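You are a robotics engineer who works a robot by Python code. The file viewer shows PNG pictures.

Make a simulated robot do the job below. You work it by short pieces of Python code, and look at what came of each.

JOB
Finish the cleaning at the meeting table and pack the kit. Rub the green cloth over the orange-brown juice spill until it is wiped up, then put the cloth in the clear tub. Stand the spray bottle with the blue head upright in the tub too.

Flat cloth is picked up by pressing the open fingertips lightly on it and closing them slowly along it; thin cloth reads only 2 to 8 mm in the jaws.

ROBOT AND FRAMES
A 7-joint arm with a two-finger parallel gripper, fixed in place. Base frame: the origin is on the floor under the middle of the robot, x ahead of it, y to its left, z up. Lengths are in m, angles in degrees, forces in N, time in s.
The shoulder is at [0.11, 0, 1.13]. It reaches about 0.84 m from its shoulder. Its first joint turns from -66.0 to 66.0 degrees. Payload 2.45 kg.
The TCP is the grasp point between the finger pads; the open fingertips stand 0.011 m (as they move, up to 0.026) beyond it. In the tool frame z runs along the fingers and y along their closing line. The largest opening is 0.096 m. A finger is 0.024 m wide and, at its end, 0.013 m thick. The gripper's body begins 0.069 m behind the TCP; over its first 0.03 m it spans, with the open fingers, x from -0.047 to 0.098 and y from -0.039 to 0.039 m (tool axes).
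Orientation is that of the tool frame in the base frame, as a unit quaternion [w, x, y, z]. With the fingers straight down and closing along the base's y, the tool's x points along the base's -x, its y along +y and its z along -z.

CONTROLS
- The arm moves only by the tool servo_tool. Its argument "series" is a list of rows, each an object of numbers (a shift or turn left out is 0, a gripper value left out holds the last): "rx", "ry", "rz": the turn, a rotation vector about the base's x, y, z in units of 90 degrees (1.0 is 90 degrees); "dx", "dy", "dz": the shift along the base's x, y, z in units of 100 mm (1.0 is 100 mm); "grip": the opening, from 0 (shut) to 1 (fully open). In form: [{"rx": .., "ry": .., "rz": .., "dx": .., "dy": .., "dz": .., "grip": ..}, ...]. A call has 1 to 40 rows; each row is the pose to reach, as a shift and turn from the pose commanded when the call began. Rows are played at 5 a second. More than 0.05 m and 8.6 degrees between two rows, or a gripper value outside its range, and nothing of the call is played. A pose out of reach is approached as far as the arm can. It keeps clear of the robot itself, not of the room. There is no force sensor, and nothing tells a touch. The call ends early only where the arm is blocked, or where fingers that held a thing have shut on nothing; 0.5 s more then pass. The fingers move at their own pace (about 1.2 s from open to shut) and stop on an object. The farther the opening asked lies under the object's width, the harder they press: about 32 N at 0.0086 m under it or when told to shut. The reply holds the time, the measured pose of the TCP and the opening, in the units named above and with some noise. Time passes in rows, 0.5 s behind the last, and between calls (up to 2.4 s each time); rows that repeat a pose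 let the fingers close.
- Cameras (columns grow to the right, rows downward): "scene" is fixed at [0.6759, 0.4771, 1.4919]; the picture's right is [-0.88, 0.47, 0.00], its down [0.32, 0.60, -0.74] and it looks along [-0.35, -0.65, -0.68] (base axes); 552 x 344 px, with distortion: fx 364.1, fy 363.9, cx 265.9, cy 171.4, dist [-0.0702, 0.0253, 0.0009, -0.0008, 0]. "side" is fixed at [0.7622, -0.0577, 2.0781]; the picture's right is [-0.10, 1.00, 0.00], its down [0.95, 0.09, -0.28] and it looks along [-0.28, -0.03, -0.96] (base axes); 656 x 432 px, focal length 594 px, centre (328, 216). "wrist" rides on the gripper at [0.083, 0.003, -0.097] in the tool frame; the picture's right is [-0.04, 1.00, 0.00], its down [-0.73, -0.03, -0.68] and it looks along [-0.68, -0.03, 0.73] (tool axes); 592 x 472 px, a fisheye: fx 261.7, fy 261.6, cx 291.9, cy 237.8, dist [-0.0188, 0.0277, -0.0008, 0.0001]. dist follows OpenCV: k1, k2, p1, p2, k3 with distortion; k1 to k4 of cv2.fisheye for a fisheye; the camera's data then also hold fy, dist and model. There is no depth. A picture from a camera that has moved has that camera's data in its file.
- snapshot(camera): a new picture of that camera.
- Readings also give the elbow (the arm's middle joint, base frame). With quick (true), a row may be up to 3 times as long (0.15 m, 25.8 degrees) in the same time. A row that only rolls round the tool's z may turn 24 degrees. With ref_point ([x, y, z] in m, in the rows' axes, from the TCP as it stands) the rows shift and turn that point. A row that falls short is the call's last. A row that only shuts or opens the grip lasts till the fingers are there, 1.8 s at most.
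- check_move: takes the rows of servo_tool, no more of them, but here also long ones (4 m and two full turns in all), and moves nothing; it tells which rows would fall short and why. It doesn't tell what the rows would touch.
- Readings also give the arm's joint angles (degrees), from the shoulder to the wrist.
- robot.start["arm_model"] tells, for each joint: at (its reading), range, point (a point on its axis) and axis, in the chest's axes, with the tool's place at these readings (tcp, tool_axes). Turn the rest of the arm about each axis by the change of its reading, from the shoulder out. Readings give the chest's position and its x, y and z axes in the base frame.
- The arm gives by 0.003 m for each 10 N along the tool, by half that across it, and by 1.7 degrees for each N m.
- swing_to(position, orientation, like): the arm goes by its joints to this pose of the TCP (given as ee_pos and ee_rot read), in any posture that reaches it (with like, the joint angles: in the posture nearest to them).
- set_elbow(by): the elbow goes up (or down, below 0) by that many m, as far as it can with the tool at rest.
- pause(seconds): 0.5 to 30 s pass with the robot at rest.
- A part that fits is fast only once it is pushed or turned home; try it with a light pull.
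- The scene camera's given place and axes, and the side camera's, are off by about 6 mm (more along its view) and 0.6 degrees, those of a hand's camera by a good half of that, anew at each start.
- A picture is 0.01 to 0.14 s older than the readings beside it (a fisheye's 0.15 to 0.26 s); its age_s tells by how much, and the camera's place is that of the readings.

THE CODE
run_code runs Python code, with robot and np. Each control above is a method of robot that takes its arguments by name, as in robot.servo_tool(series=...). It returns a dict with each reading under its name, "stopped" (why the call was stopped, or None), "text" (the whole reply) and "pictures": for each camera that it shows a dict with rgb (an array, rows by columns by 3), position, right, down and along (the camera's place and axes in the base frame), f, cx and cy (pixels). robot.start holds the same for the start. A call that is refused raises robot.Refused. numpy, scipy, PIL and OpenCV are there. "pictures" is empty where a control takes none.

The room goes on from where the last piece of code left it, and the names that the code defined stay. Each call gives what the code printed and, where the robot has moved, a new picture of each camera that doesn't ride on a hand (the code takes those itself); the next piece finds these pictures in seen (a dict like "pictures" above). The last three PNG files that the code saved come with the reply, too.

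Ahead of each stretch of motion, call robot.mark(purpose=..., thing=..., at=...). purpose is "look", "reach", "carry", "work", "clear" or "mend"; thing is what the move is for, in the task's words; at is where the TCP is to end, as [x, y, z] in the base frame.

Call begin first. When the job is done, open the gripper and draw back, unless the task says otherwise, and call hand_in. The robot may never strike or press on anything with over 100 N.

Request:
begin()

```text
The code runs in /workdir/runs/start0.
clock: 0.0
ee_pos: [0.3181, -0.3903, 1.1056]
ee_rot: [0.0, 0.001, 1.0, 0.0]
gripper_width: 0.0962
joint angles: [48.7, 24.9, -18.1, 88.9, 8.1, 67.5, -68.3]
elbow: [0.2097, -0.1237, 1.4119]
chest position: [0.11, 0.001, 1.1298]
chest axes: [[1.0, 0.0, 0.0], [0.0, 1.0, 0.0], [0.0, 0.0, 1.0]]
at 0 s; pictures: scene, side
```

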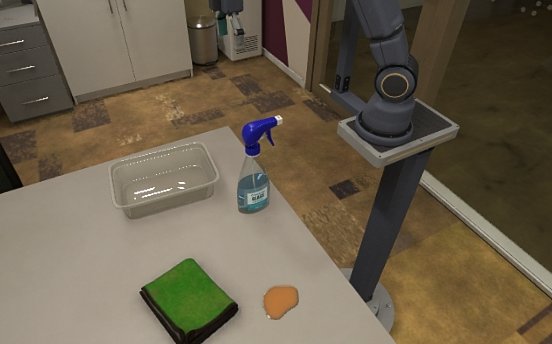

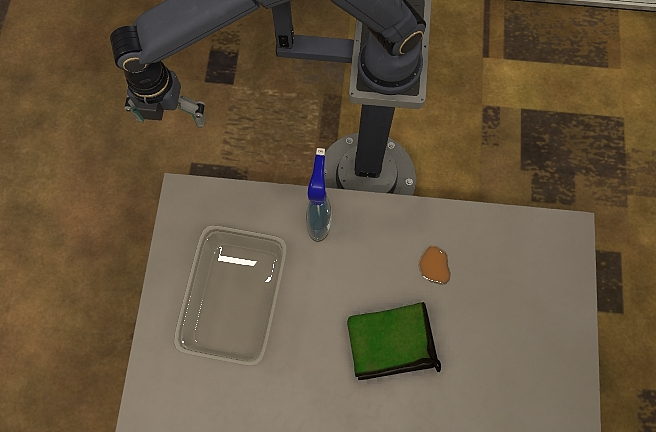

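```python
import cv2, json
from PIL import Image
st=robot.start
for k,v in st.items():
    if k!='pictures': print(k,v)
for c,p in st['pictures'].items():
    print(c,{k:v for k,v in p.items() if k!='rgb'})
def up(p,name,box=None,s=3):
    im=Image.fromarray(p['rgb'] if isinstance(p,dict) else p)
    if box: im=im.crop(box)
    im=im.resize((int(im.width*s),int(im.height*s)),Image.BICUBIC); im.save(name)
up(st['pictures']['scene'],'scene.png',s=2.5)
up(st['pictures']['side'],'side.png',s=2.2)
w=robot.snapshot(camera='wrist')
print(w['text'])
print({k:v for k,v in w['pictures']['wrist'].items() if k!='rgb'})
up(w['pictures']['wrist'],'wrist.png',s=2)
```

```text
stopped None
text clock: 0.0
ee_pos: [0.3181, -0.3903, 1.1056]
ee_rot: [0.0, 0.001, 1.0, 0.0]
gripper_width: 0.0962
joint angles: [48.7, 24.9, -18.1, 88.9, 8.1, 67.5, -68.3]
elbow: [0.2097, -0.1237, 1.4119]
chest position: [0.11, 0.001, 1.1298]
chest axes: [[1.0, 0.0, 0.0], [0.0, 1.0, 0.0], [0.0, 0.0, 1.0]]
clock 0.0
ee_pos [0.3181, -0.3903, 1.1056]
ee_rot [0.0, 0.001, 1.0, 0.0]
gripper_width 0.0962
joint angles [48.7, 24.9, -18.1, 88.9, 8.1, 67.5, -68.3]
elbow [0.2097, -0.1237, 1.4119]
chest position [0.11, 0.001, 1.1298]
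chest axes [[1.0, 0.0, 0.0], [0.0, 1.0, 0.0], [0.0, 0.0, 1.0]]
arm_model {'at': [48.68, 24.92, -18.09, 88.9, 8.14, 67.51, -68.25], 'range': [[-64.0, 64.0], [-84.0, 118.0], [-147.0, 147.0], [2.0, 147.0], [-164.0, 164.0], [-115.0, 115.0], [-172.0, 172.0]], 'point': [[0.0, 0.0, -0.116], [0.0, 0.0, 0.0], [0.0269, -0.0306, 0.0877], [0.099, -0.1257, 0.2813], [0.1391, -0.2158, 0.2702], [0.2082, -0.3895, 0.1927], [0.2081, -0.3895, 0.1277]], 'axis': [[0.0, 0.0, -1.0], [0.751, 0.6603, 0.0], [0.2782, -0.3164, 0.9069], [0.8998, 0.4162, -0.1308], [0.3413, -0.8584, -0.383], [0.9292, 0.3695, 0.0], [-0.0002, 0.0006, -1.0]], 'slides': [False, False, False, False, False, False, False], 'tcp': [0.2081, -0.3894, -0.0239], 'tool_axes': [[-1.0, 0.0011, 0.0002], [0.0011, 1.0, 0.0006], [-0.0002, 0.0006, -1.0]]}
scene {'position': array([0.6759, 0.4771, 1.4919]), 'right': array([-0.8819,  0.4715,  0.    ]), 'down': array([ 0.3184,  0.5956, -0.7375]), 'along': array([-0.3477, -0.6504, -0.6754]), 'f': 364.1, 'cx': 265.9, 'cy': 171.4, 'fy': 363.9, 'dist': array([-0.0702,  0.0253,  0.0009, -0.0008,  0.    ]), 'model': 'radial', 'age_s': 0.092}
wrist {'position': array([ 0.2357, -0.3865,  1.2038]), 'right': array([4.140e-02, 9.992e-01, 1.000e-04]), 'down': array([ 0.7329, -0.0303,  0.6797]), 'along': array([ 0.6791, -0.028 , -0.7335]), 'f': 261.7, 'cx': 291.9, 'cy': 237.8, 'fy': 261.6, 'dist': array([-0.0188,  0.0277, -0.0008,  0.0001]), 'model': 'fisheye', 'age_s': 0.234}
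side {'position': array([ 0.7622, -0.0577,  2.0781]), 'right': array([-0.0967,  0.9953,  0.    ]), 'down': array([ 0.9541,  0.0927, -0.2848]), 'along': array([-0.2835, -0.0276, -0.9586]), 'f': 593.5, 'cx': 328.0, 'cy': 216.0, 'age_s': 0.1}
taken
{'position': array([ 0.2357, -0.3865,  1.2038]), 'right': array([4.140e-02, 9.992e-01, 1.000e-04]), 'down': array([ 0.7329, -0.0303,  0.6797]), 'along': array([ 0.6791, -0.028 , -0.7335]), 'f': 261.7, 'cx': 291.9, 'cy': 237.8, 'fy': 261.6, 'dist': array([-0.0188,  0.0277, -0.0008,  0.0001]), 'model': 'fisheye', 'age_s': 0.234}
at 0 s; pictures: scene.png, side.png, wrist.png
```

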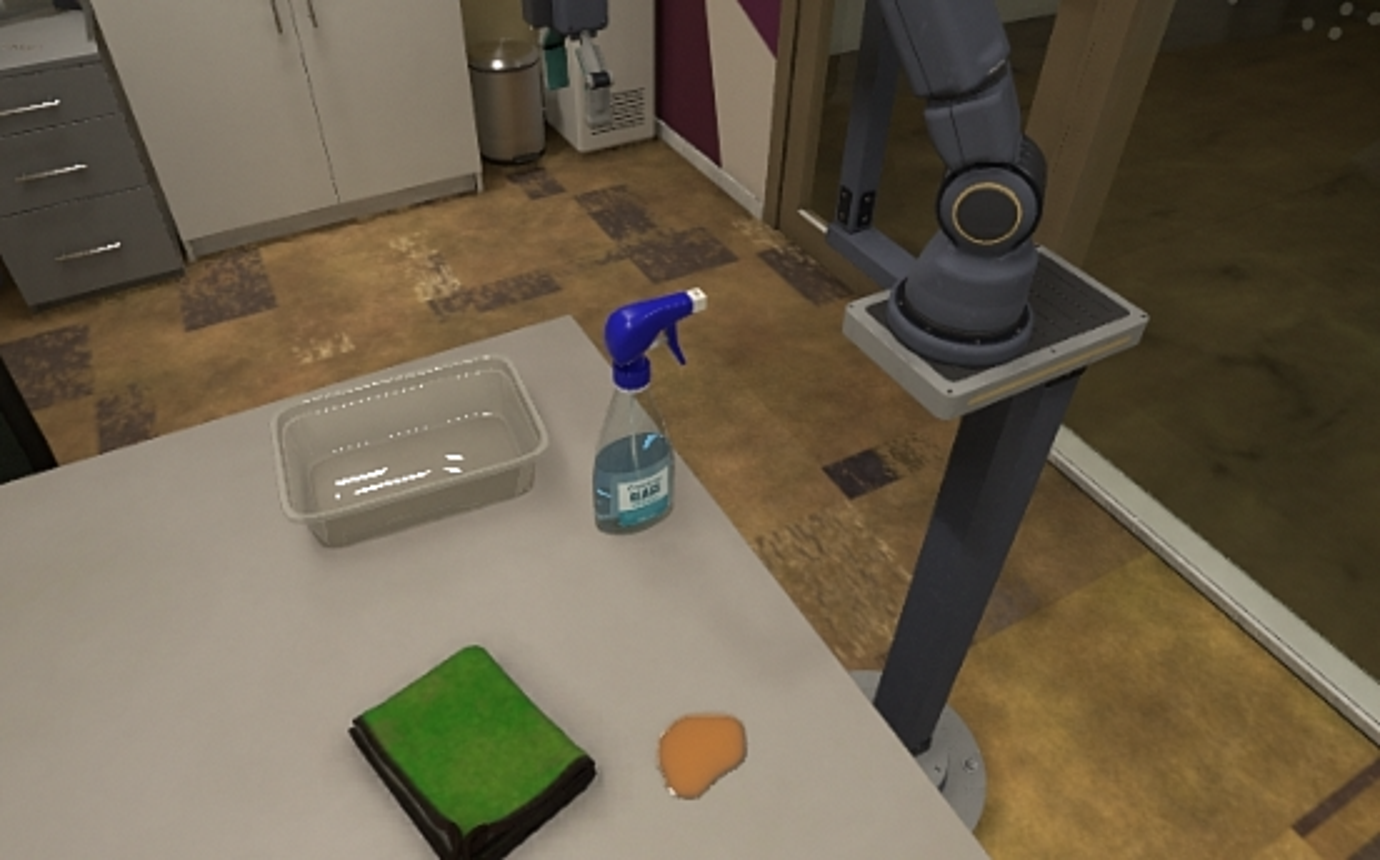

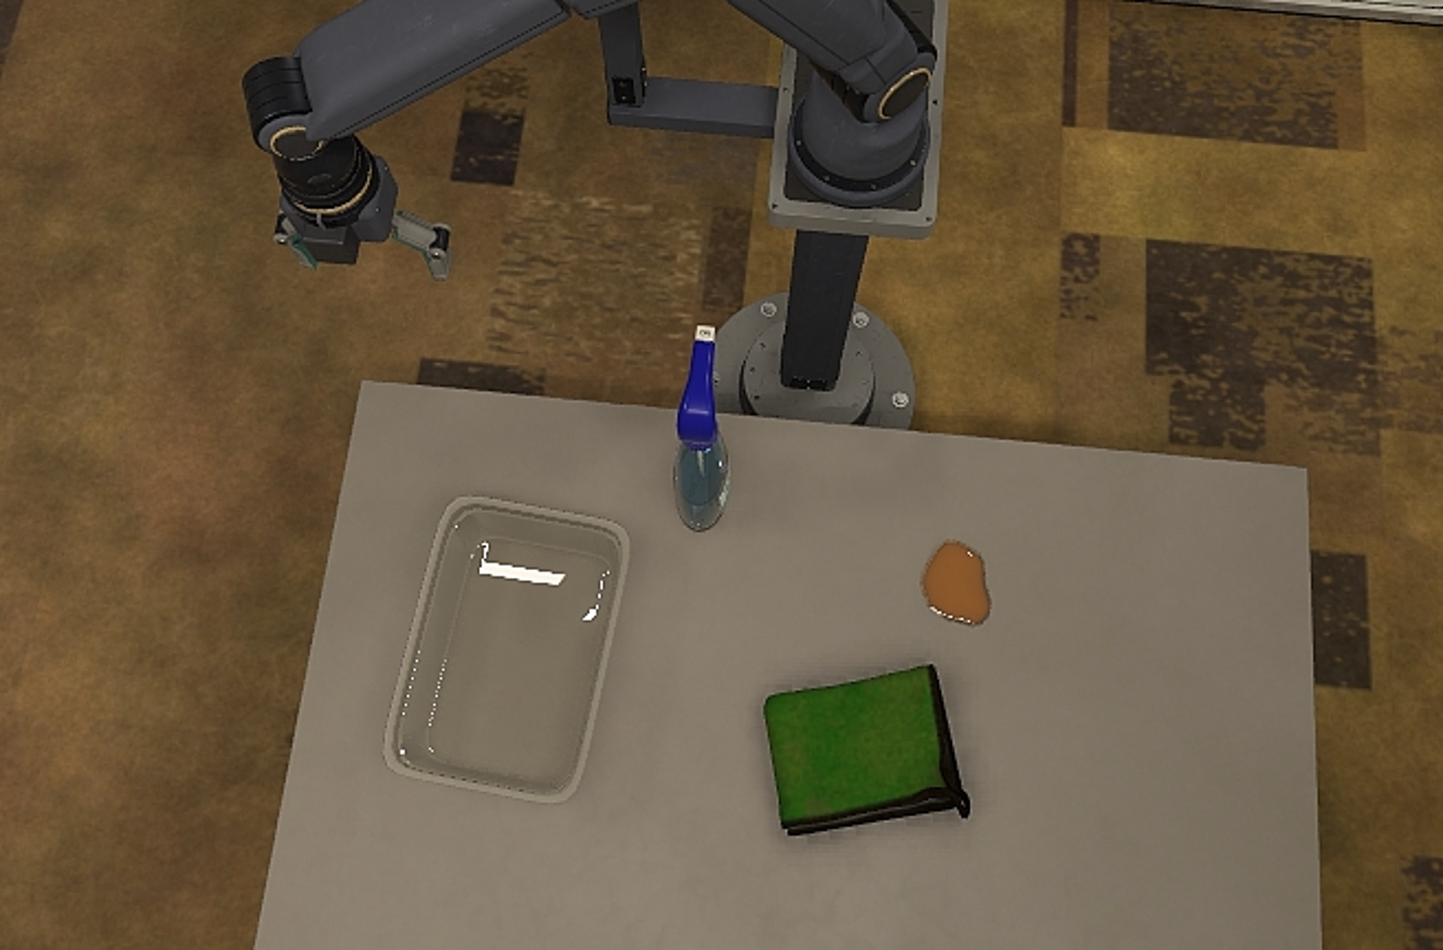

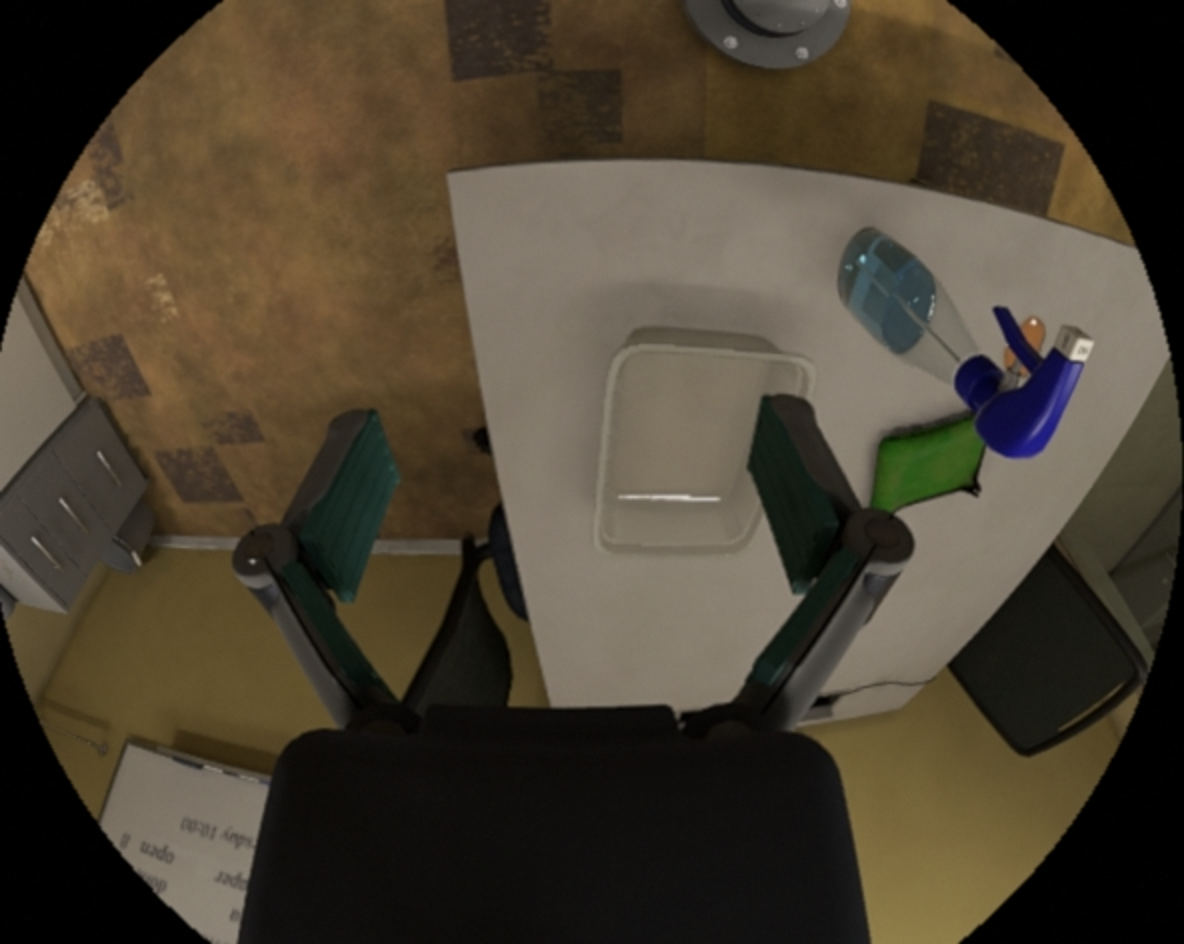

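```python
P0=dict(st['pictures']); P0['wrist']=w['pictures']['wrist']
def K(p): return np.array([[p['f'],0,p['cx']],[0,p.get('fy',p['f']),p['cy']],[0,0,1.]])
def Rc(p): return np.array([p['right'],p['down'],p['along']],float)
def ray(p,u,v):
    pt=np.array([[[u,v]]],float)
    m=p.get('model')
    if m=='fisheye':
        x=(u-p['cx'])/p['f']; y=(v-p['cy'])/p['fy']; td=np.hypot(x,y); k=p['dist']; t=td
        for i in range(30):
            t=t-(t*(1+k[0]*t**2+k[1]*t**4+k[2]*t**6+k[3]*t**8)-td)/(1+3*k[0]*t**2+5*k[1]*t**4+7*k[2]*t**6+9*k[3]*t**8)
        d=np.array([np.sin(t)*x/td,np.sin(t)*y/td,np.cos(t)])
    elif m=='radial':
        x,y=cv2.undistortPoints(pt,K(p),np.array(p['dist']))[0,0]; d=np.array([x,y,1])
    else:
        d=np.array([(u-p['cx'])/p['f'],(v-p['cy'])/p['f'],1])
    d=Rc(p).T@d
    return np.array(p['position'],float),d/np.linalg.norm(d)
def proj(p,X):
    X=np.atleast_2d(X).astype(float); c=(X-p['position'])@Rc(p).T
    m=p.get('model')
    if m=='fisheye':
        r=np.hypot(c[:,0],c[:,1]); t=np.arctan2(r,c[:,2]); k=p['dist']
        td=t*(1+k[0]*t**2+k[1]*t**4+k[2]*t**6+k[3]*t**8)
        return np.c_[p['cx']+p['f']*td*c[:,0]/r,p['cy']+p['fy']*td*c[:,1]/r]
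    if m=='radial':
        return cv2.projectPoints(c,np.zeros(3),np.zeros(3),K(p),np.array(p['dist']))[0][:,0]
    return np.c_[p['cx']+p['f']*c[:,0]/c[:,2],p['cy']+p['f']*c[:,1]/c[:,2]]
def onz(p,u,v,z):
    o,d=ray(p,u,v); return o+d*(z-o[2])/d[2]
def tri(*obs):
    A=np.zeros((3,3));b=np.zeros(3);rs=[]
    for p,u,v in obs:
        o,d=ray(p,u,v); M=np.eye(3)-np.outer(d,d); A+=M; b+=M@o; rs.append((o,M))
    X=np.linalg.solve(A,b)
    return X.round(4),[round(float(np.linalg.norm(M@(X-o))),4) for o,M in rs]
def crop(p,box,s,name,grid=10):
    from PIL import ImageDraw
    im=Image.fromarray(p['rgb']).crop(box); im=im.resize((im.width*s,im.height*s),Image.BICUBIC)
    d=ImageDraw.Draw(im)
    for x in range((box[0]//grid+1)*grid,box[2],grid):
        X=(x-box[0]+.5)*s; d.line([(X,0),(X,8)],fill=(255,255,0)); d.text((X+2,8),str(x),fill=(255,255,0))
    for y in range((box[1]//grid+1)*grid,box[3],grid):
        Y=(y-box[1]+.5)*s; d.line([(0,Y),(8,Y)],fill=(255,255,0)); d.text((10,Y-5),str(y),fill=(255,255,0))
    im.save(name); return im
sc,sd,wr=P0['scene'],P0['side'],P0['wrist']
f=lambda x,s:(x+.5)/s-.5
print('table corner',tri((sc,f(571,2.5),f(316,2.5)),(sd,f(362,2.2),f(380,2.2)),(wr,f(448,2),f(173,2))))
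print('table corner',tri((sc,f(571,2.5),f(316,2.5)),(sd,f(362,2.2),f(380,2.2))))
print('spill',tri((sc,f(702,2.5),f(753,2.5)),(sd,f(956,2.2),f(583,2.2))))
print('nozzle',tri((sc,f(697,2.5),f(298,2.5)),(sd,f(705,2.2),f(333,2.2)),(wr,f(1075,2),f(345,2))))
crop(sc,(130,245,310,344),7,'a.png')
crop(sd,(335,235,465,390),7,'b.png')
crop(sc,(100,105,295,225),7,'c.png')
```

```text
table corner (array([ 0.301 , -0.4992,  0.7546]), [0.0017, 0.0052, 0.0043])
table corner (array([ 0.3046, -0.4915,  0.7618]), [0.0011, 0.0011])
spill (array([0.466 , 0.1538, 0.7644]), [0.0014, 0.0014])
nozzle (array([ 0.3227, -0.12  ,  1.0171]), [0.0025, 0.0049, 0.0041])
at 0 s; pictures: a.png, b.png, c.png
```

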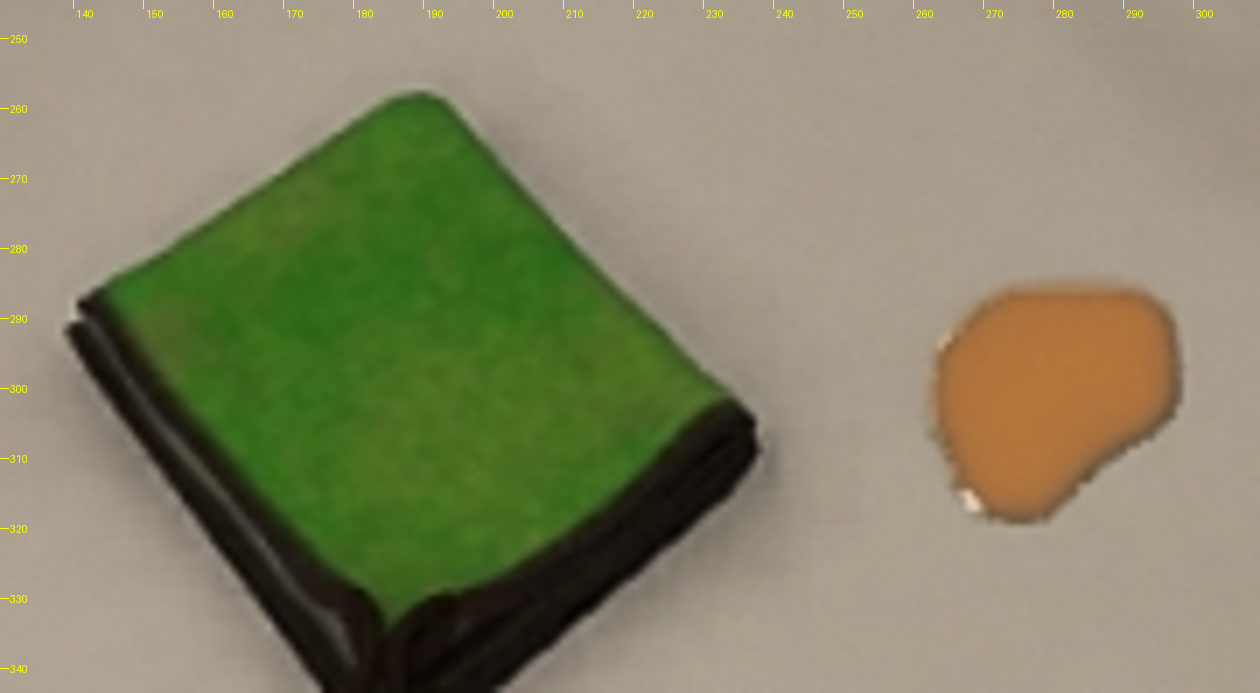

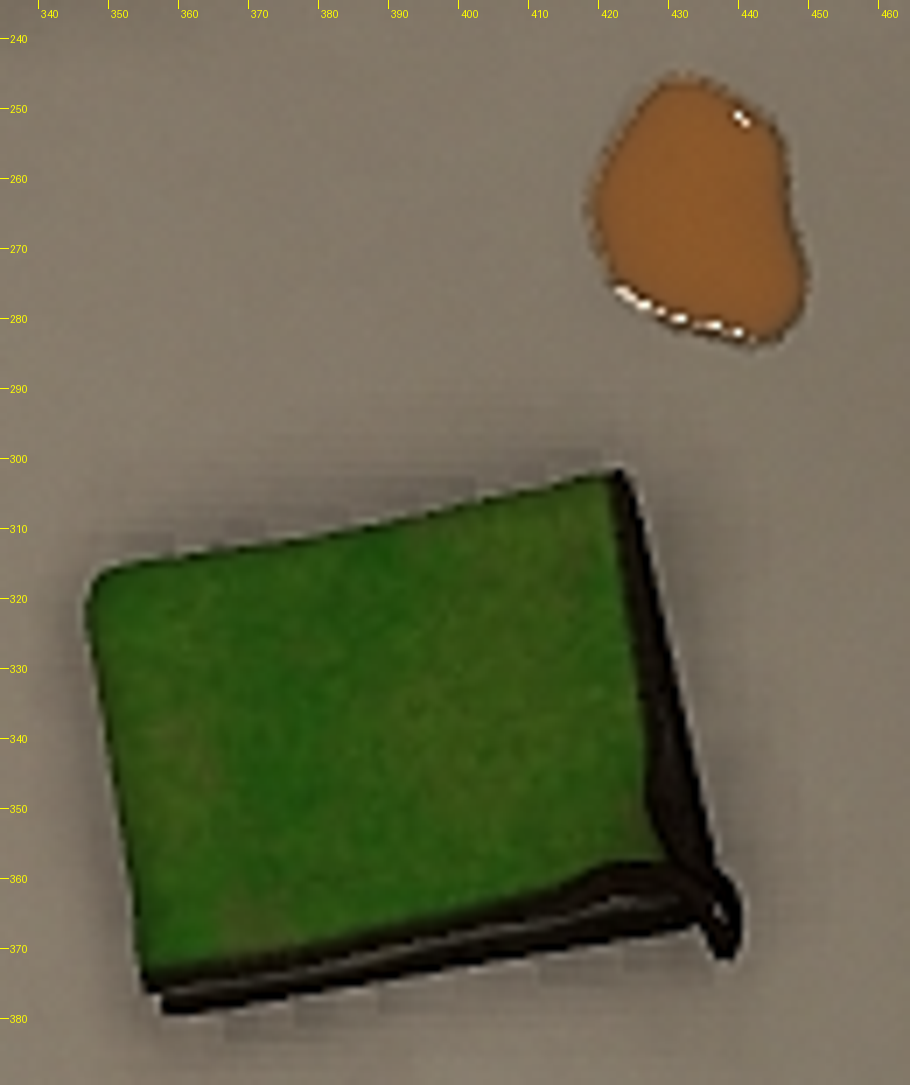

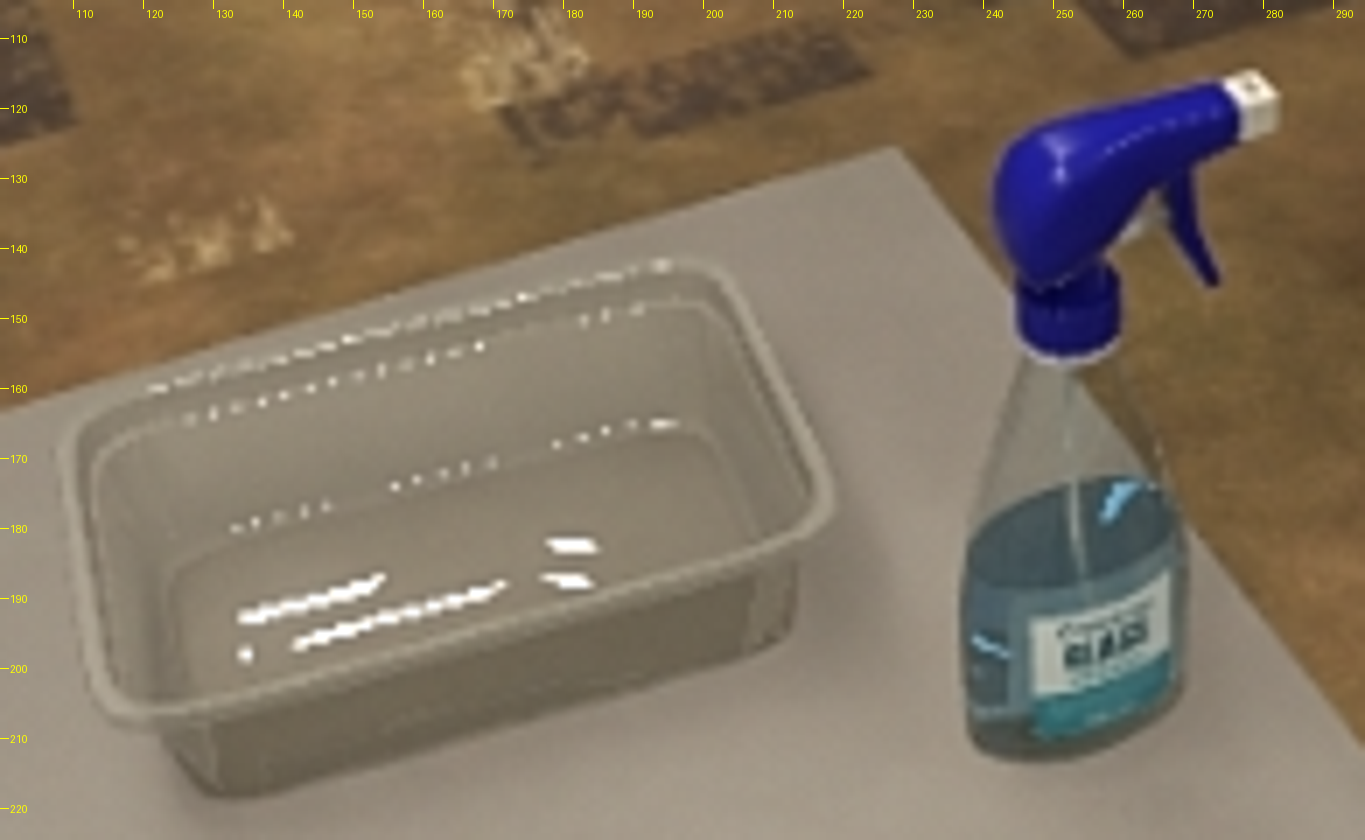

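```python
crop(sd,(105,60,225,140),9,'a.png')
crop(sc,(195,0,265,65),12,'b.png')
crop(sd,(165,135,345,375),5,'c.png')
for n,a,b in [('fold corner',(189,258),(347.5,317)),('c2',(233.5,302),(422.5,302.5)),('c3',(141.5,287.5),(356,375.5)),('c3low',(139.5,291.5),(358,378.5)),('green tip',(185,333),(429.5,357.5))]:
    print(n,tri((sc,*a),(sd,*b)))
```

```text
fold corner (array([ 0.6038, -0.0307,  0.7806]), [0.0018, 0.0018])
c2 (array([0.5606, 0.1267, 0.8003]), [0.0026, 0.0026])
c3 (array([ 0.7226, -0.0025,  0.7864]), [0.0001, 0.0001])
c3low (array([0.7287, 0.0025, 0.7827]), [0.0004, 0.0004])
green tip (array([0.6723, 0.146 , 0.8085]), [0.0001, 0.0001])
at 0 s; pictures: a.png, b.png, c.png
```

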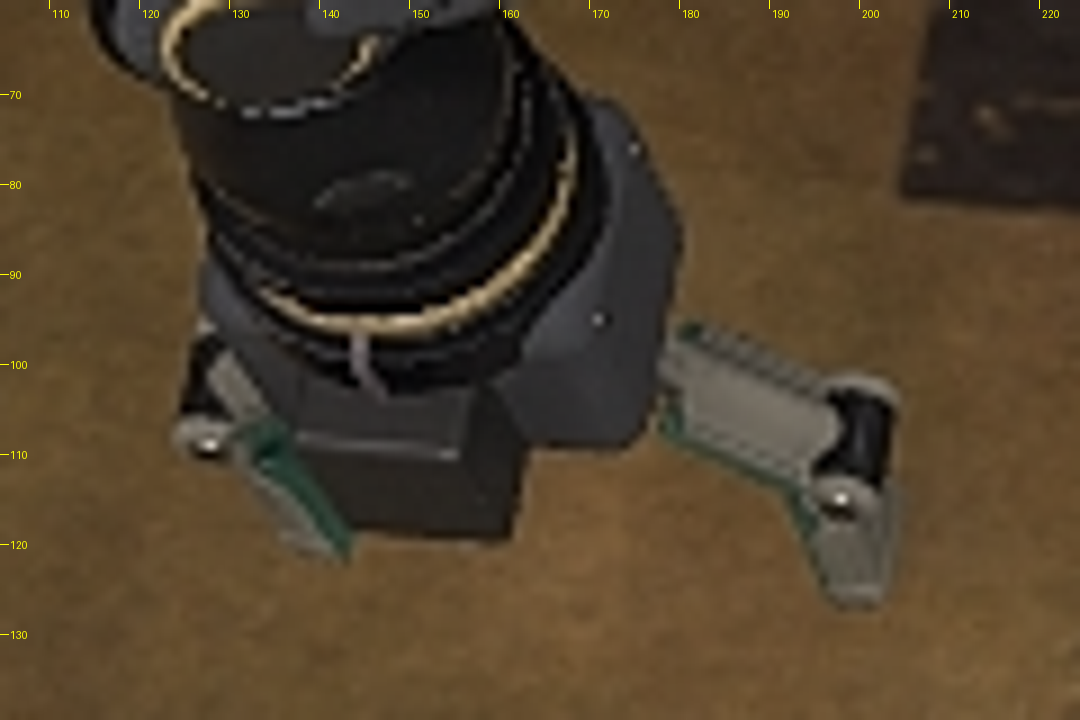

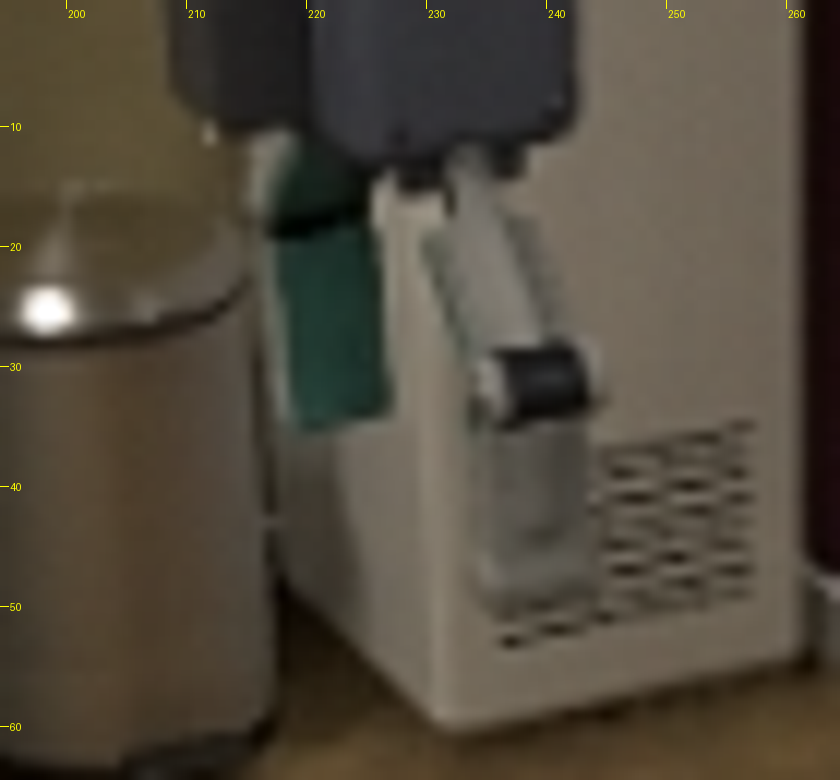

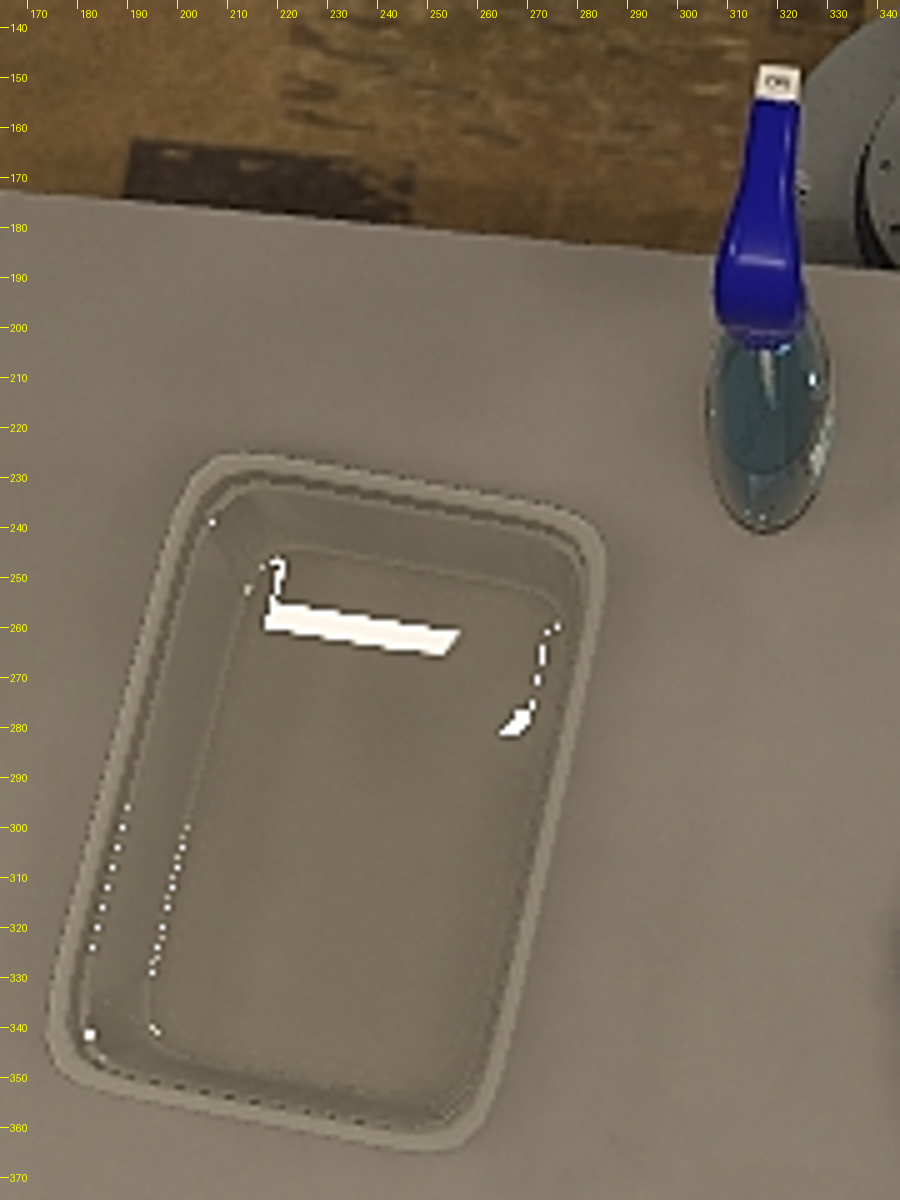

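```python
tcp=np.array(st['ee_pos'])
for sy in (-1,1):
    for sx in (-1,1):
        X=tcp+[sx*0.012,sy*0.048,-0.011]
        print(sy,sx,proj(sc,X).round(1),proj(sd,X).round(1),proj(wr,X).round(1))
print('base',proj(sd,[[0,0,0],[0,0,0.03],[0.11,0,1.13],[0.11,0,1.014]]).round(1),proj(sc,[[0,0,0],[0.11,0,1.13],[0.11,0,1.014]]).round(1))
crop(wr,(400,100,560,270),6,'a.png')
crop(wr,(215,70,420,290),5,'b.png')
for n,a,b in [('rim near-right',(201,143),(205,228)),('rim near-left',(217.5,178),(283,241)),('far-left',(115,207),(259,362)),('far-right',(109.5,165),(176,349))]:
    print(n,tri((sc,*a),(sd,*b)))
```

```text
-1 -1 [[227.6  37.2]] [[144.5 111.6]] [[198.3 197.5]]
-1 1 [[219.5  38.9]] [[142.1 123.6]] [[209.  231.8]]
1 -1 [[242.5  50.1]] [[196.6 116.3]] [[383.8 191. ]]
1 1 [[234.  52.]] [[194.5 128.3]] [[376.6 226.6]]
base [[363.3 181. ]
 [363.7 178.2]
 [393.5  27.5]
 [387.4  61.2]] [[351.7 310.4]
 [396.8  77.2]
 [385.  122.8]]
rim near-right (array([ 0.4464, -0.3575,  0.832 ]), [0.0003, 0.0003])
rim near-left (array([ 0.4633, -0.1839,  0.8438]), [0.0012, 0.0012])
far-left (array([ 0.7195, -0.2014,  0.8489]), [0.0022, 0.0022])
far-right (array([ 0.7065, -0.3747,  0.8404]), [0.0013, 0.0013])
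at 0 s; pictures: a.png, b.png
```

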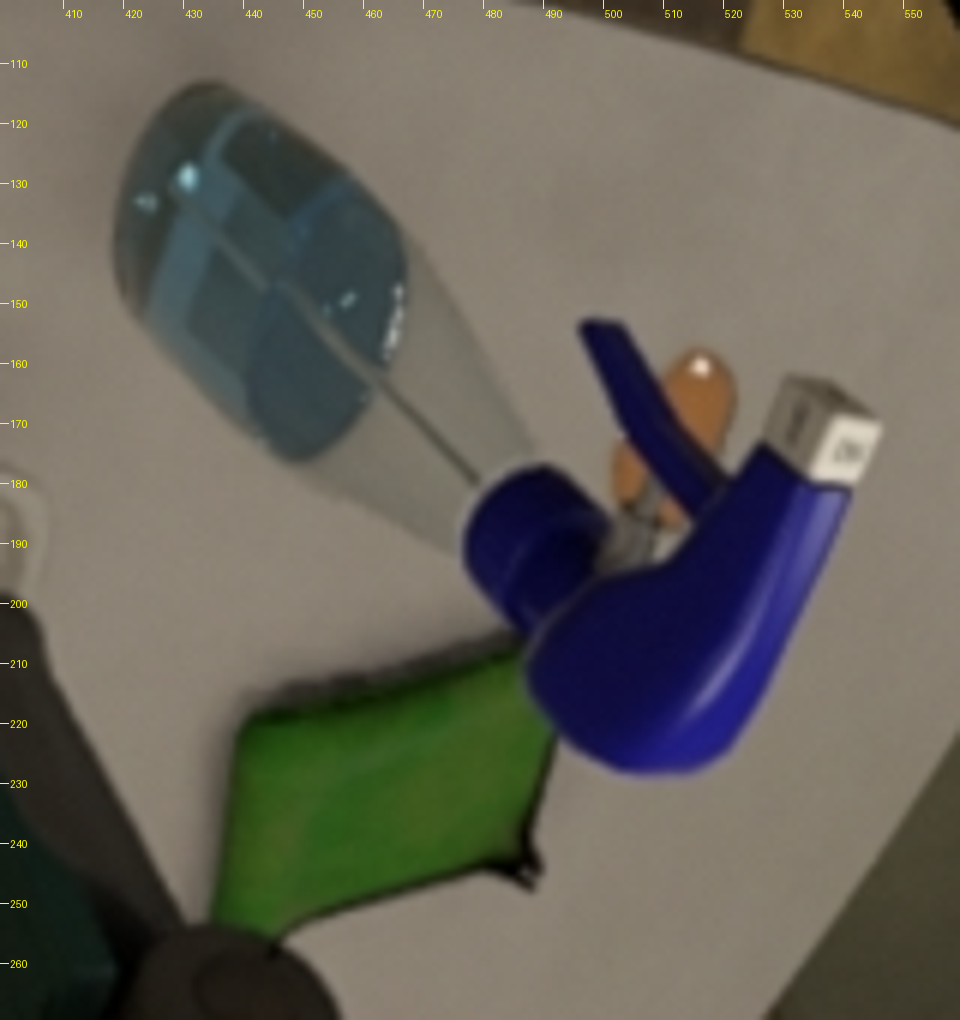

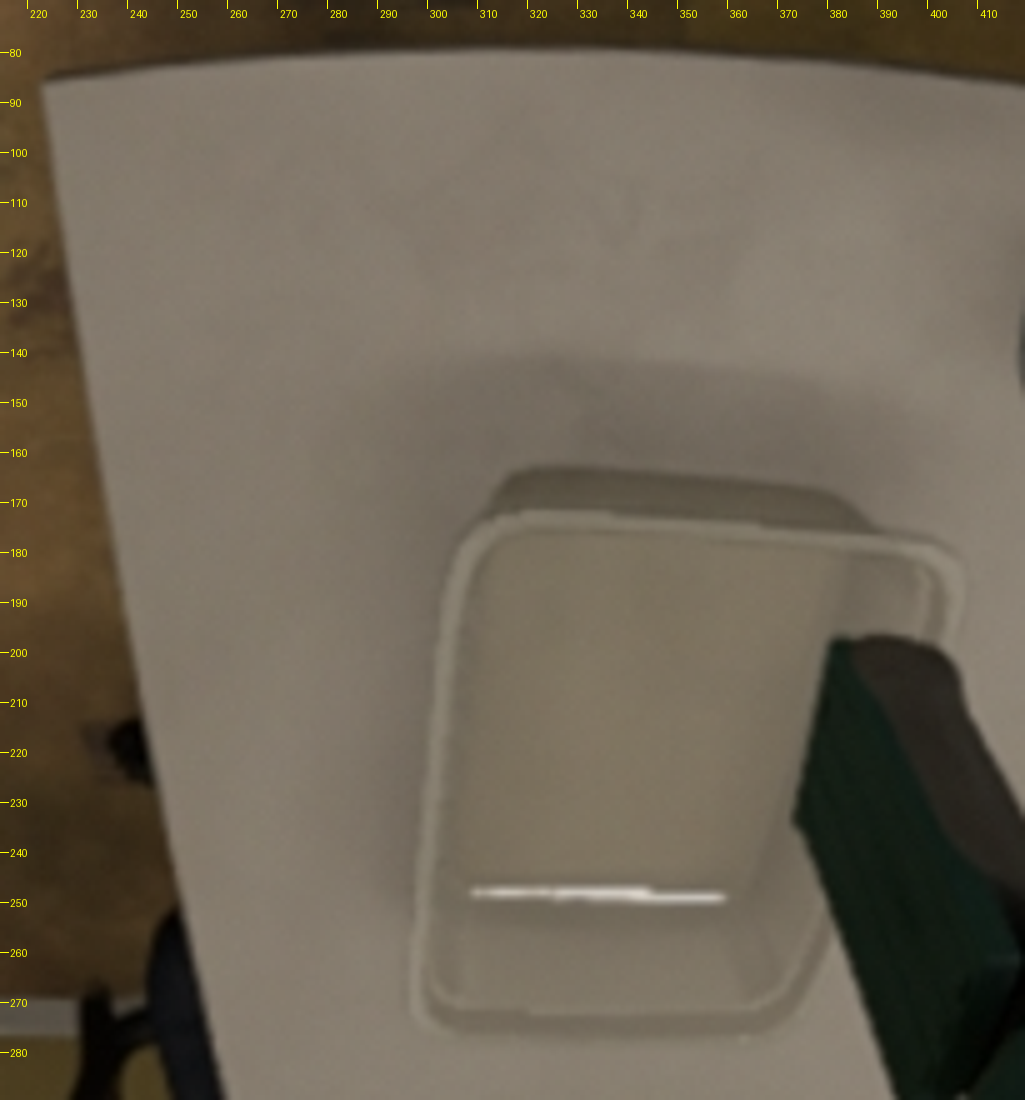

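```python
from scipy.spatial.transform import Rotation as Rot, Slerp
from scipy.interpolate import BSpline
def q2R(q): return Rot.from_quat([q[1],q[2],q[3],q[0]])
RD=q2R([0,0,1,0])
def Ryaw(a): return Rot.from_euler('z',a,degrees=True)*RD
cmd={'p':np.array(st['ee_pos'],float),'R':q2R(st['ee_rot']),'g':1.0}
def rows_of(poses):
    rows=[]
    for p,R,g in poses:
        d=(np.array(p)-cmd['p'])*10; r=(R*cmd['R'].inv()).as_rotvec(degrees=True)/90
        row=dict(dx=float(d[0]),dy=float(d[1]),dz=float(d[2]),rx=float(r[0]),ry=float(r[1]),rz=float(r[2]))
        if g is not None: row['grip']=float(g)
        rows.append(row)
    return rows
LOG=[]
def play(poses):
    r=robot.servo_tool(series=rows_of(poses))
    if r['stopped'] is None:
        cmd['p']=np.array(poses[-1][0],float); cmd['R']=poses[-1][1]
    else:
        print('STOPPED',r['text'])
    for p,R,g in poses:
        if g is not None: cmd['g']=g
    print('t',r['clock'],'cmd',cmd['p'].round(4),'meas',r['ee_pos'],'diff mm',((np.array(r['ee_pos'])-cmd['p'])*1000).round(1),'rot err',(q2R(r['ee_rot'])*cmd['R'].inv()).as_rotvec(degrees=True).round(2),'w',r['gripper_width'],r['joint angles'])
    LOG.append(r)
    return r
def curve(ctrl,R1=None,g1=None,step=0.035,nmin=3,start=None,R0=None,rspan=(0,1),gspan=(0,1)):
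    """smooth path from the commanded pose through control points, eased at both ends"""
    P=np.array([cmd['p'] if start is None else start]+[np.array(c,float) for c in ctrl]); R0=cmd['R'] if R0 is None else R0
    R1=R0 if R1 is None else R1
    k=min(2,len(P)-1); n=len(P)
    t=np.r_[[0]*k,np.linspace(0,1,n-k+1),[1]*k]
    S=BSpline(t,P,k)(np.linspace(0,1,600)); s=np.r_[0,np.cumsum(np.linalg.norm(np.diff(S,axis=0),axis=1))]
    ang=np.degrees((R1*R0.inv()).magnitude())
    N=int(max(nmin,np.ceil(s[-1]/step*1.35),np.ceil(ang/7*1.35/(rspan[1]-rspan[0]))))
    tt=np.linspace(0,1,1001); v=np.minimum(1,np.minimum(tt,1-tt)/0.25); v=0.5-0.5*np.cos(np.pi*v); c=np.cumsum(v); c/=c[-1]
    u=np.interp(np.arange(1,N+1)/N,tt,c)
    sl=Slerp([0,1],Rot.concatenate([R0,R1])); out=[]
    for a in u:
        p=np.array([np.interp(a*s[-1],s,S[:,i]) for i in range(3)])
        ar=float(np.clip((a-rspan[0])/(rspan[1]-rspan[0]),0,1)); ag=float(np.clip((a-gspan[0])/(gspan[1]-gspan[0]),0,1))
        out.append((p,sl(ar),None if g1 is None else cmd['g']+(g1-cmd['g'])*ag))
    return out
path=curve([(0.50,-0.20,1.10),(0.64,0.06,1.03),(0.64,0.06,0.88)],Ryaw(14.5),step=0.045)
print(len(path)); 
for p,R,g in path: print(p.round(3))
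print(robot.check_move(series=rows_of(path+[(np.array([0.64,0.06,0.78]),Ryaw(14.5),None),(np.array([0.42,0.16,0.79]),Ryaw(14.5),None)]))['text'])
```

```text
21
[ 0.319 -0.389  1.106]
[ 0.325 -0.383  1.105]
[ 0.338 -0.369  1.105]
[ 0.36  -0.346  1.104]
[ 0.387 -0.316  1.102]
[ 0.415 -0.284  1.1  ]
[ 0.443 -0.251  1.097]
[ 0.469 -0.219  1.093]
[ 0.495 -0.185  1.088]
[ 0.52  -0.151  1.083]
[ 0.543 -0.116  1.076]
[ 0.565 -0.08   1.068]
[ 0.584 -0.044  1.056]
[ 0.602 -0.01   1.038]
[0.618 0.019 1.012]
[0.63  0.041 0.977]
[0.637 0.054 0.94 ]
[0.639 0.059 0.909]
[0.64  0.06  0.889]
[0.64  0.06  0.881]
[0.64 0.06 0.88]
every row is in reach
at 0 s; pictures: scene, side
```

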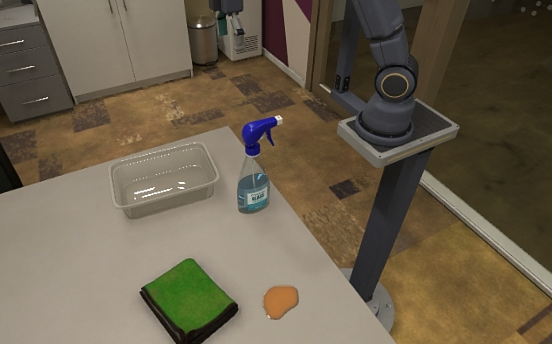

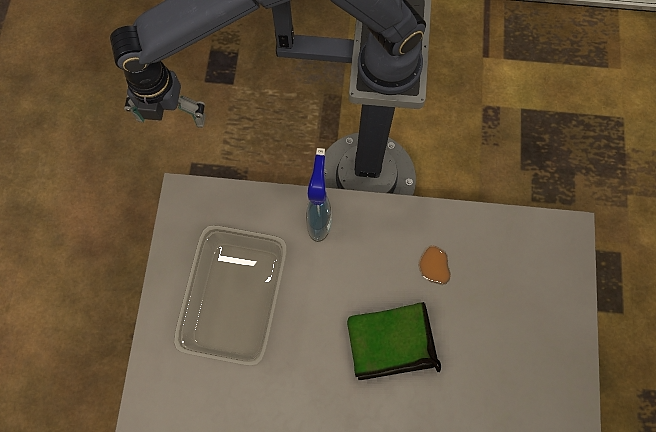

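```python
robot.mark(purpose='reach',thing='green cloth',at=[0.64,0.06,0.78])
r1=play(path)
P1={c:robot.snapshot(camera=c)['pictures'][c] for c in ('wrist','scene','side')}
up(P1['wrist'],'wrist.png',s=2)
up(P1['scene'],'scene.png',s=2.5)
```

```text
t 4.5 cmd [0.64 0.06 0.88] meas [0.638, 0.0619, 0.8821] diff mm [-2.   1.9  2.1] rot err [ 0.    0.   -0.25] w 0.0962 [-7.4, 58.7, -1.3, 72.4, 1.4, 48.9, -8.5]
at 4 s; pictures: scene, side, wrist.png, scene.png
```

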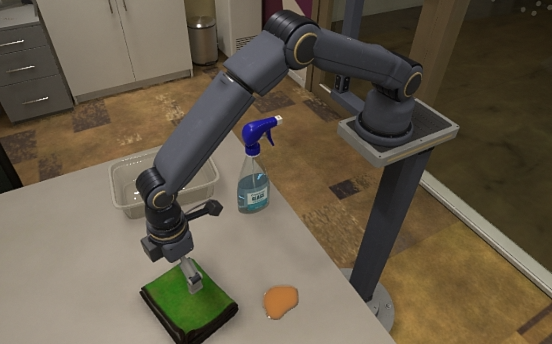

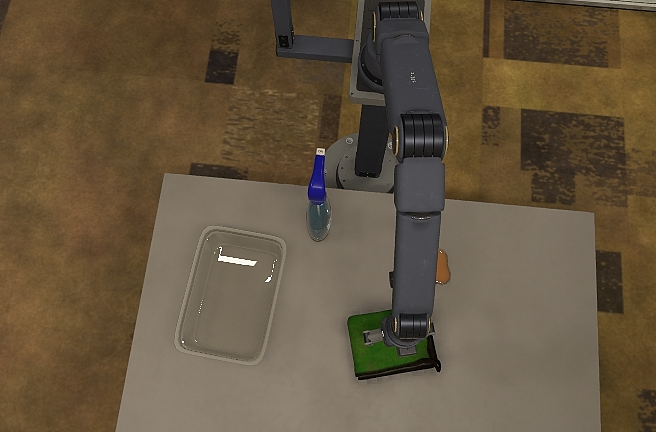

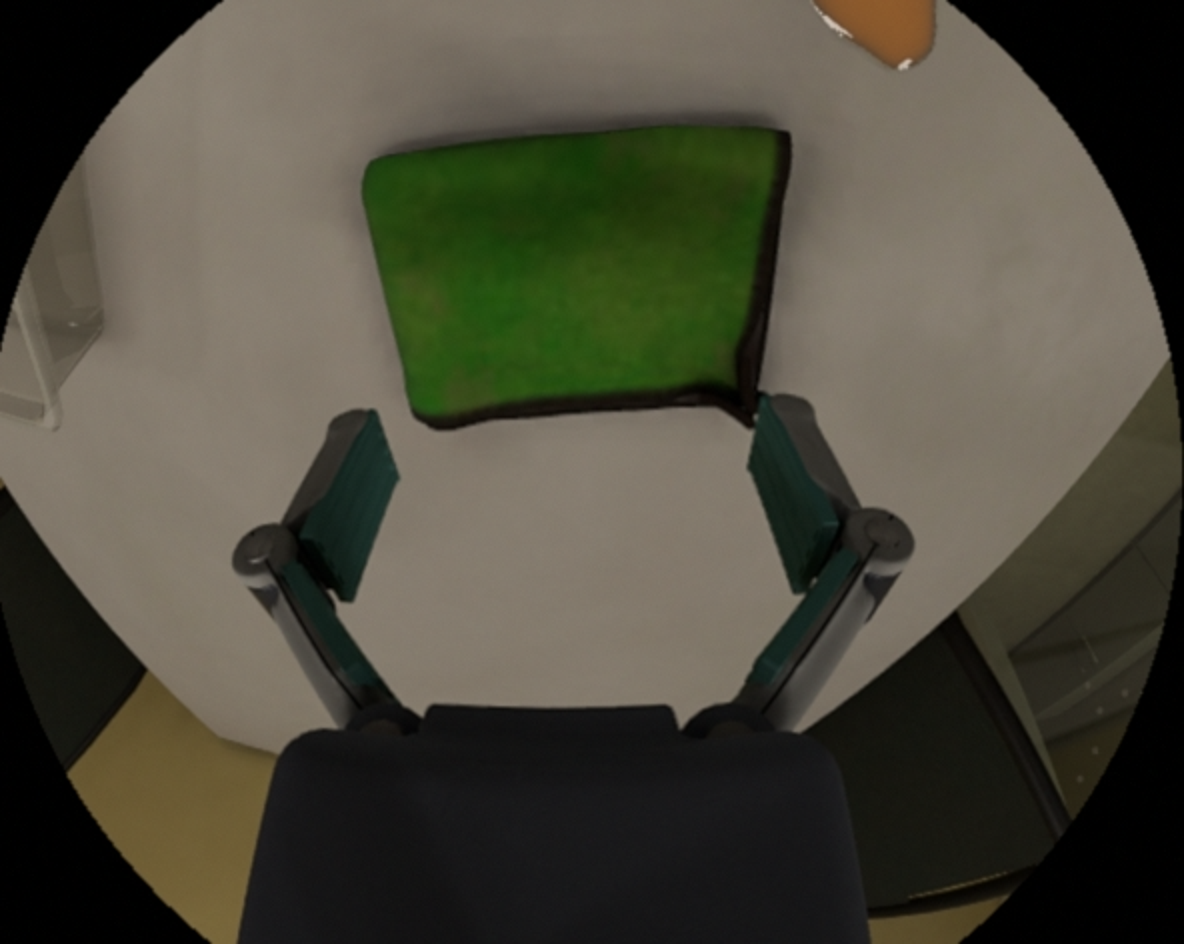

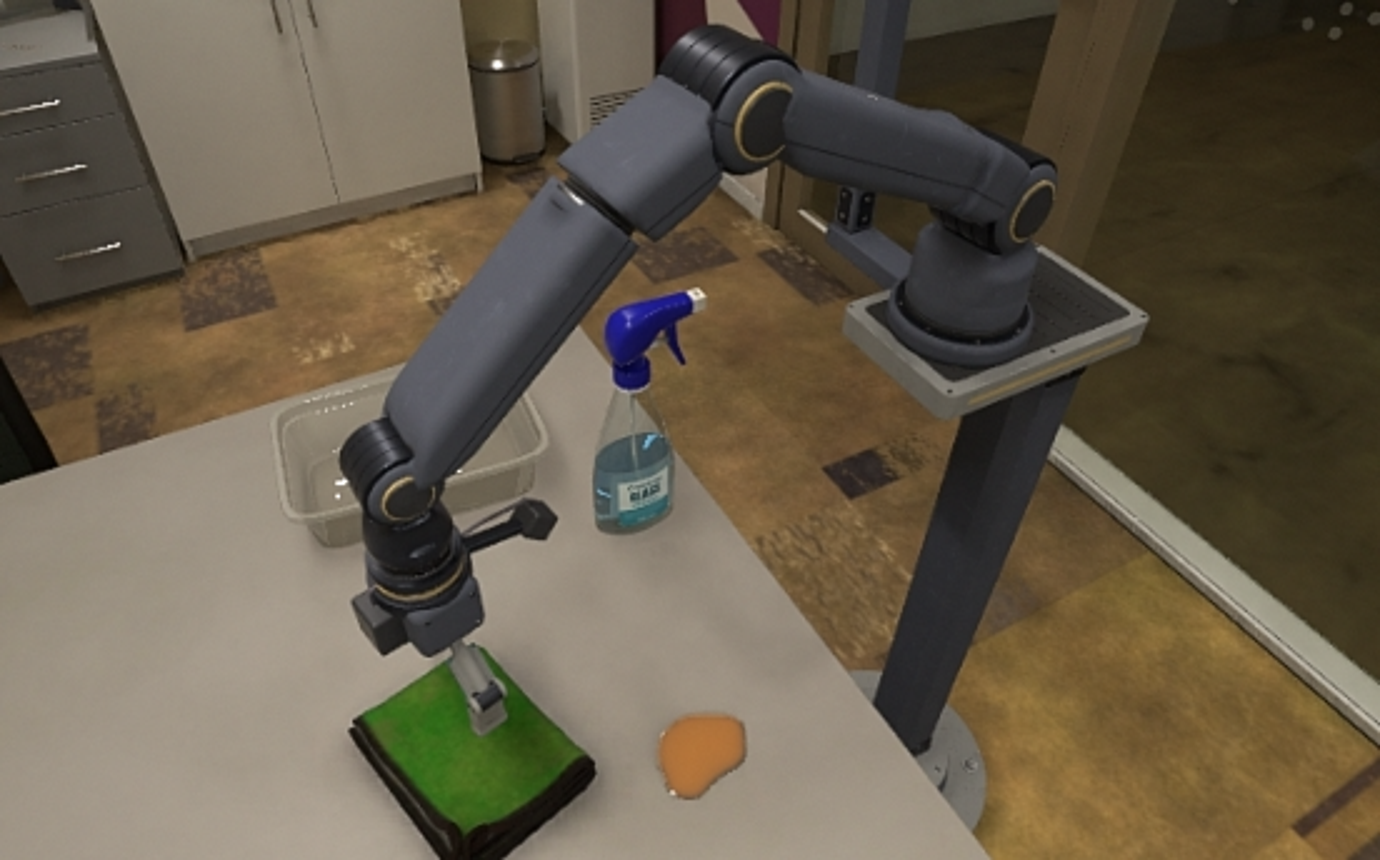

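```python
S={c:robot.snapshot(camera=c) for c in ('wrist','scene','side')}
print({k:v for k,v in S['wrist'].items() if k!='pictures'})
print(P1['wrist']['position'],P1['wrist']['along'])
P1={c:S[c]['pictures'][c] for c in S}
w1=P1['wrist']; print({k:v for k,v in w1.items() if k!='rgb'})
crop(w1,(170,0,480,225),4,'a.png',grid=20)
crop(P1['scene'],(135,195,245,305),9,'b.png')
crop(P1['side'],(340,295,450,385),10,'c.png')
```

```text
{'stopped': None, 'text': 'taken', 'taken': ''}
[0.5571 0.0441 0.9785] [ 0.6638  0.1422 -0.7343]
{'position': array([0.5571, 0.0441, 0.9785]), 'right': array([-2.087e-01,  9.780e-01,  7.000e-04]), 'down': array([0.7182, 0.1528, 0.6789]), 'along': array([ 0.6638,  0.1422, -0.7343]), 'f': 261.7, 'cx': 291.9, 'cy': 237.8, 'fy': 261.6, 'dist': array([-0.0188,  0.0277, -0.0008,  0.0001]), 'model': 'fisheye', 'age_s': 0.216}
at 4 s; pictures: a.png, b.png, c.png
```

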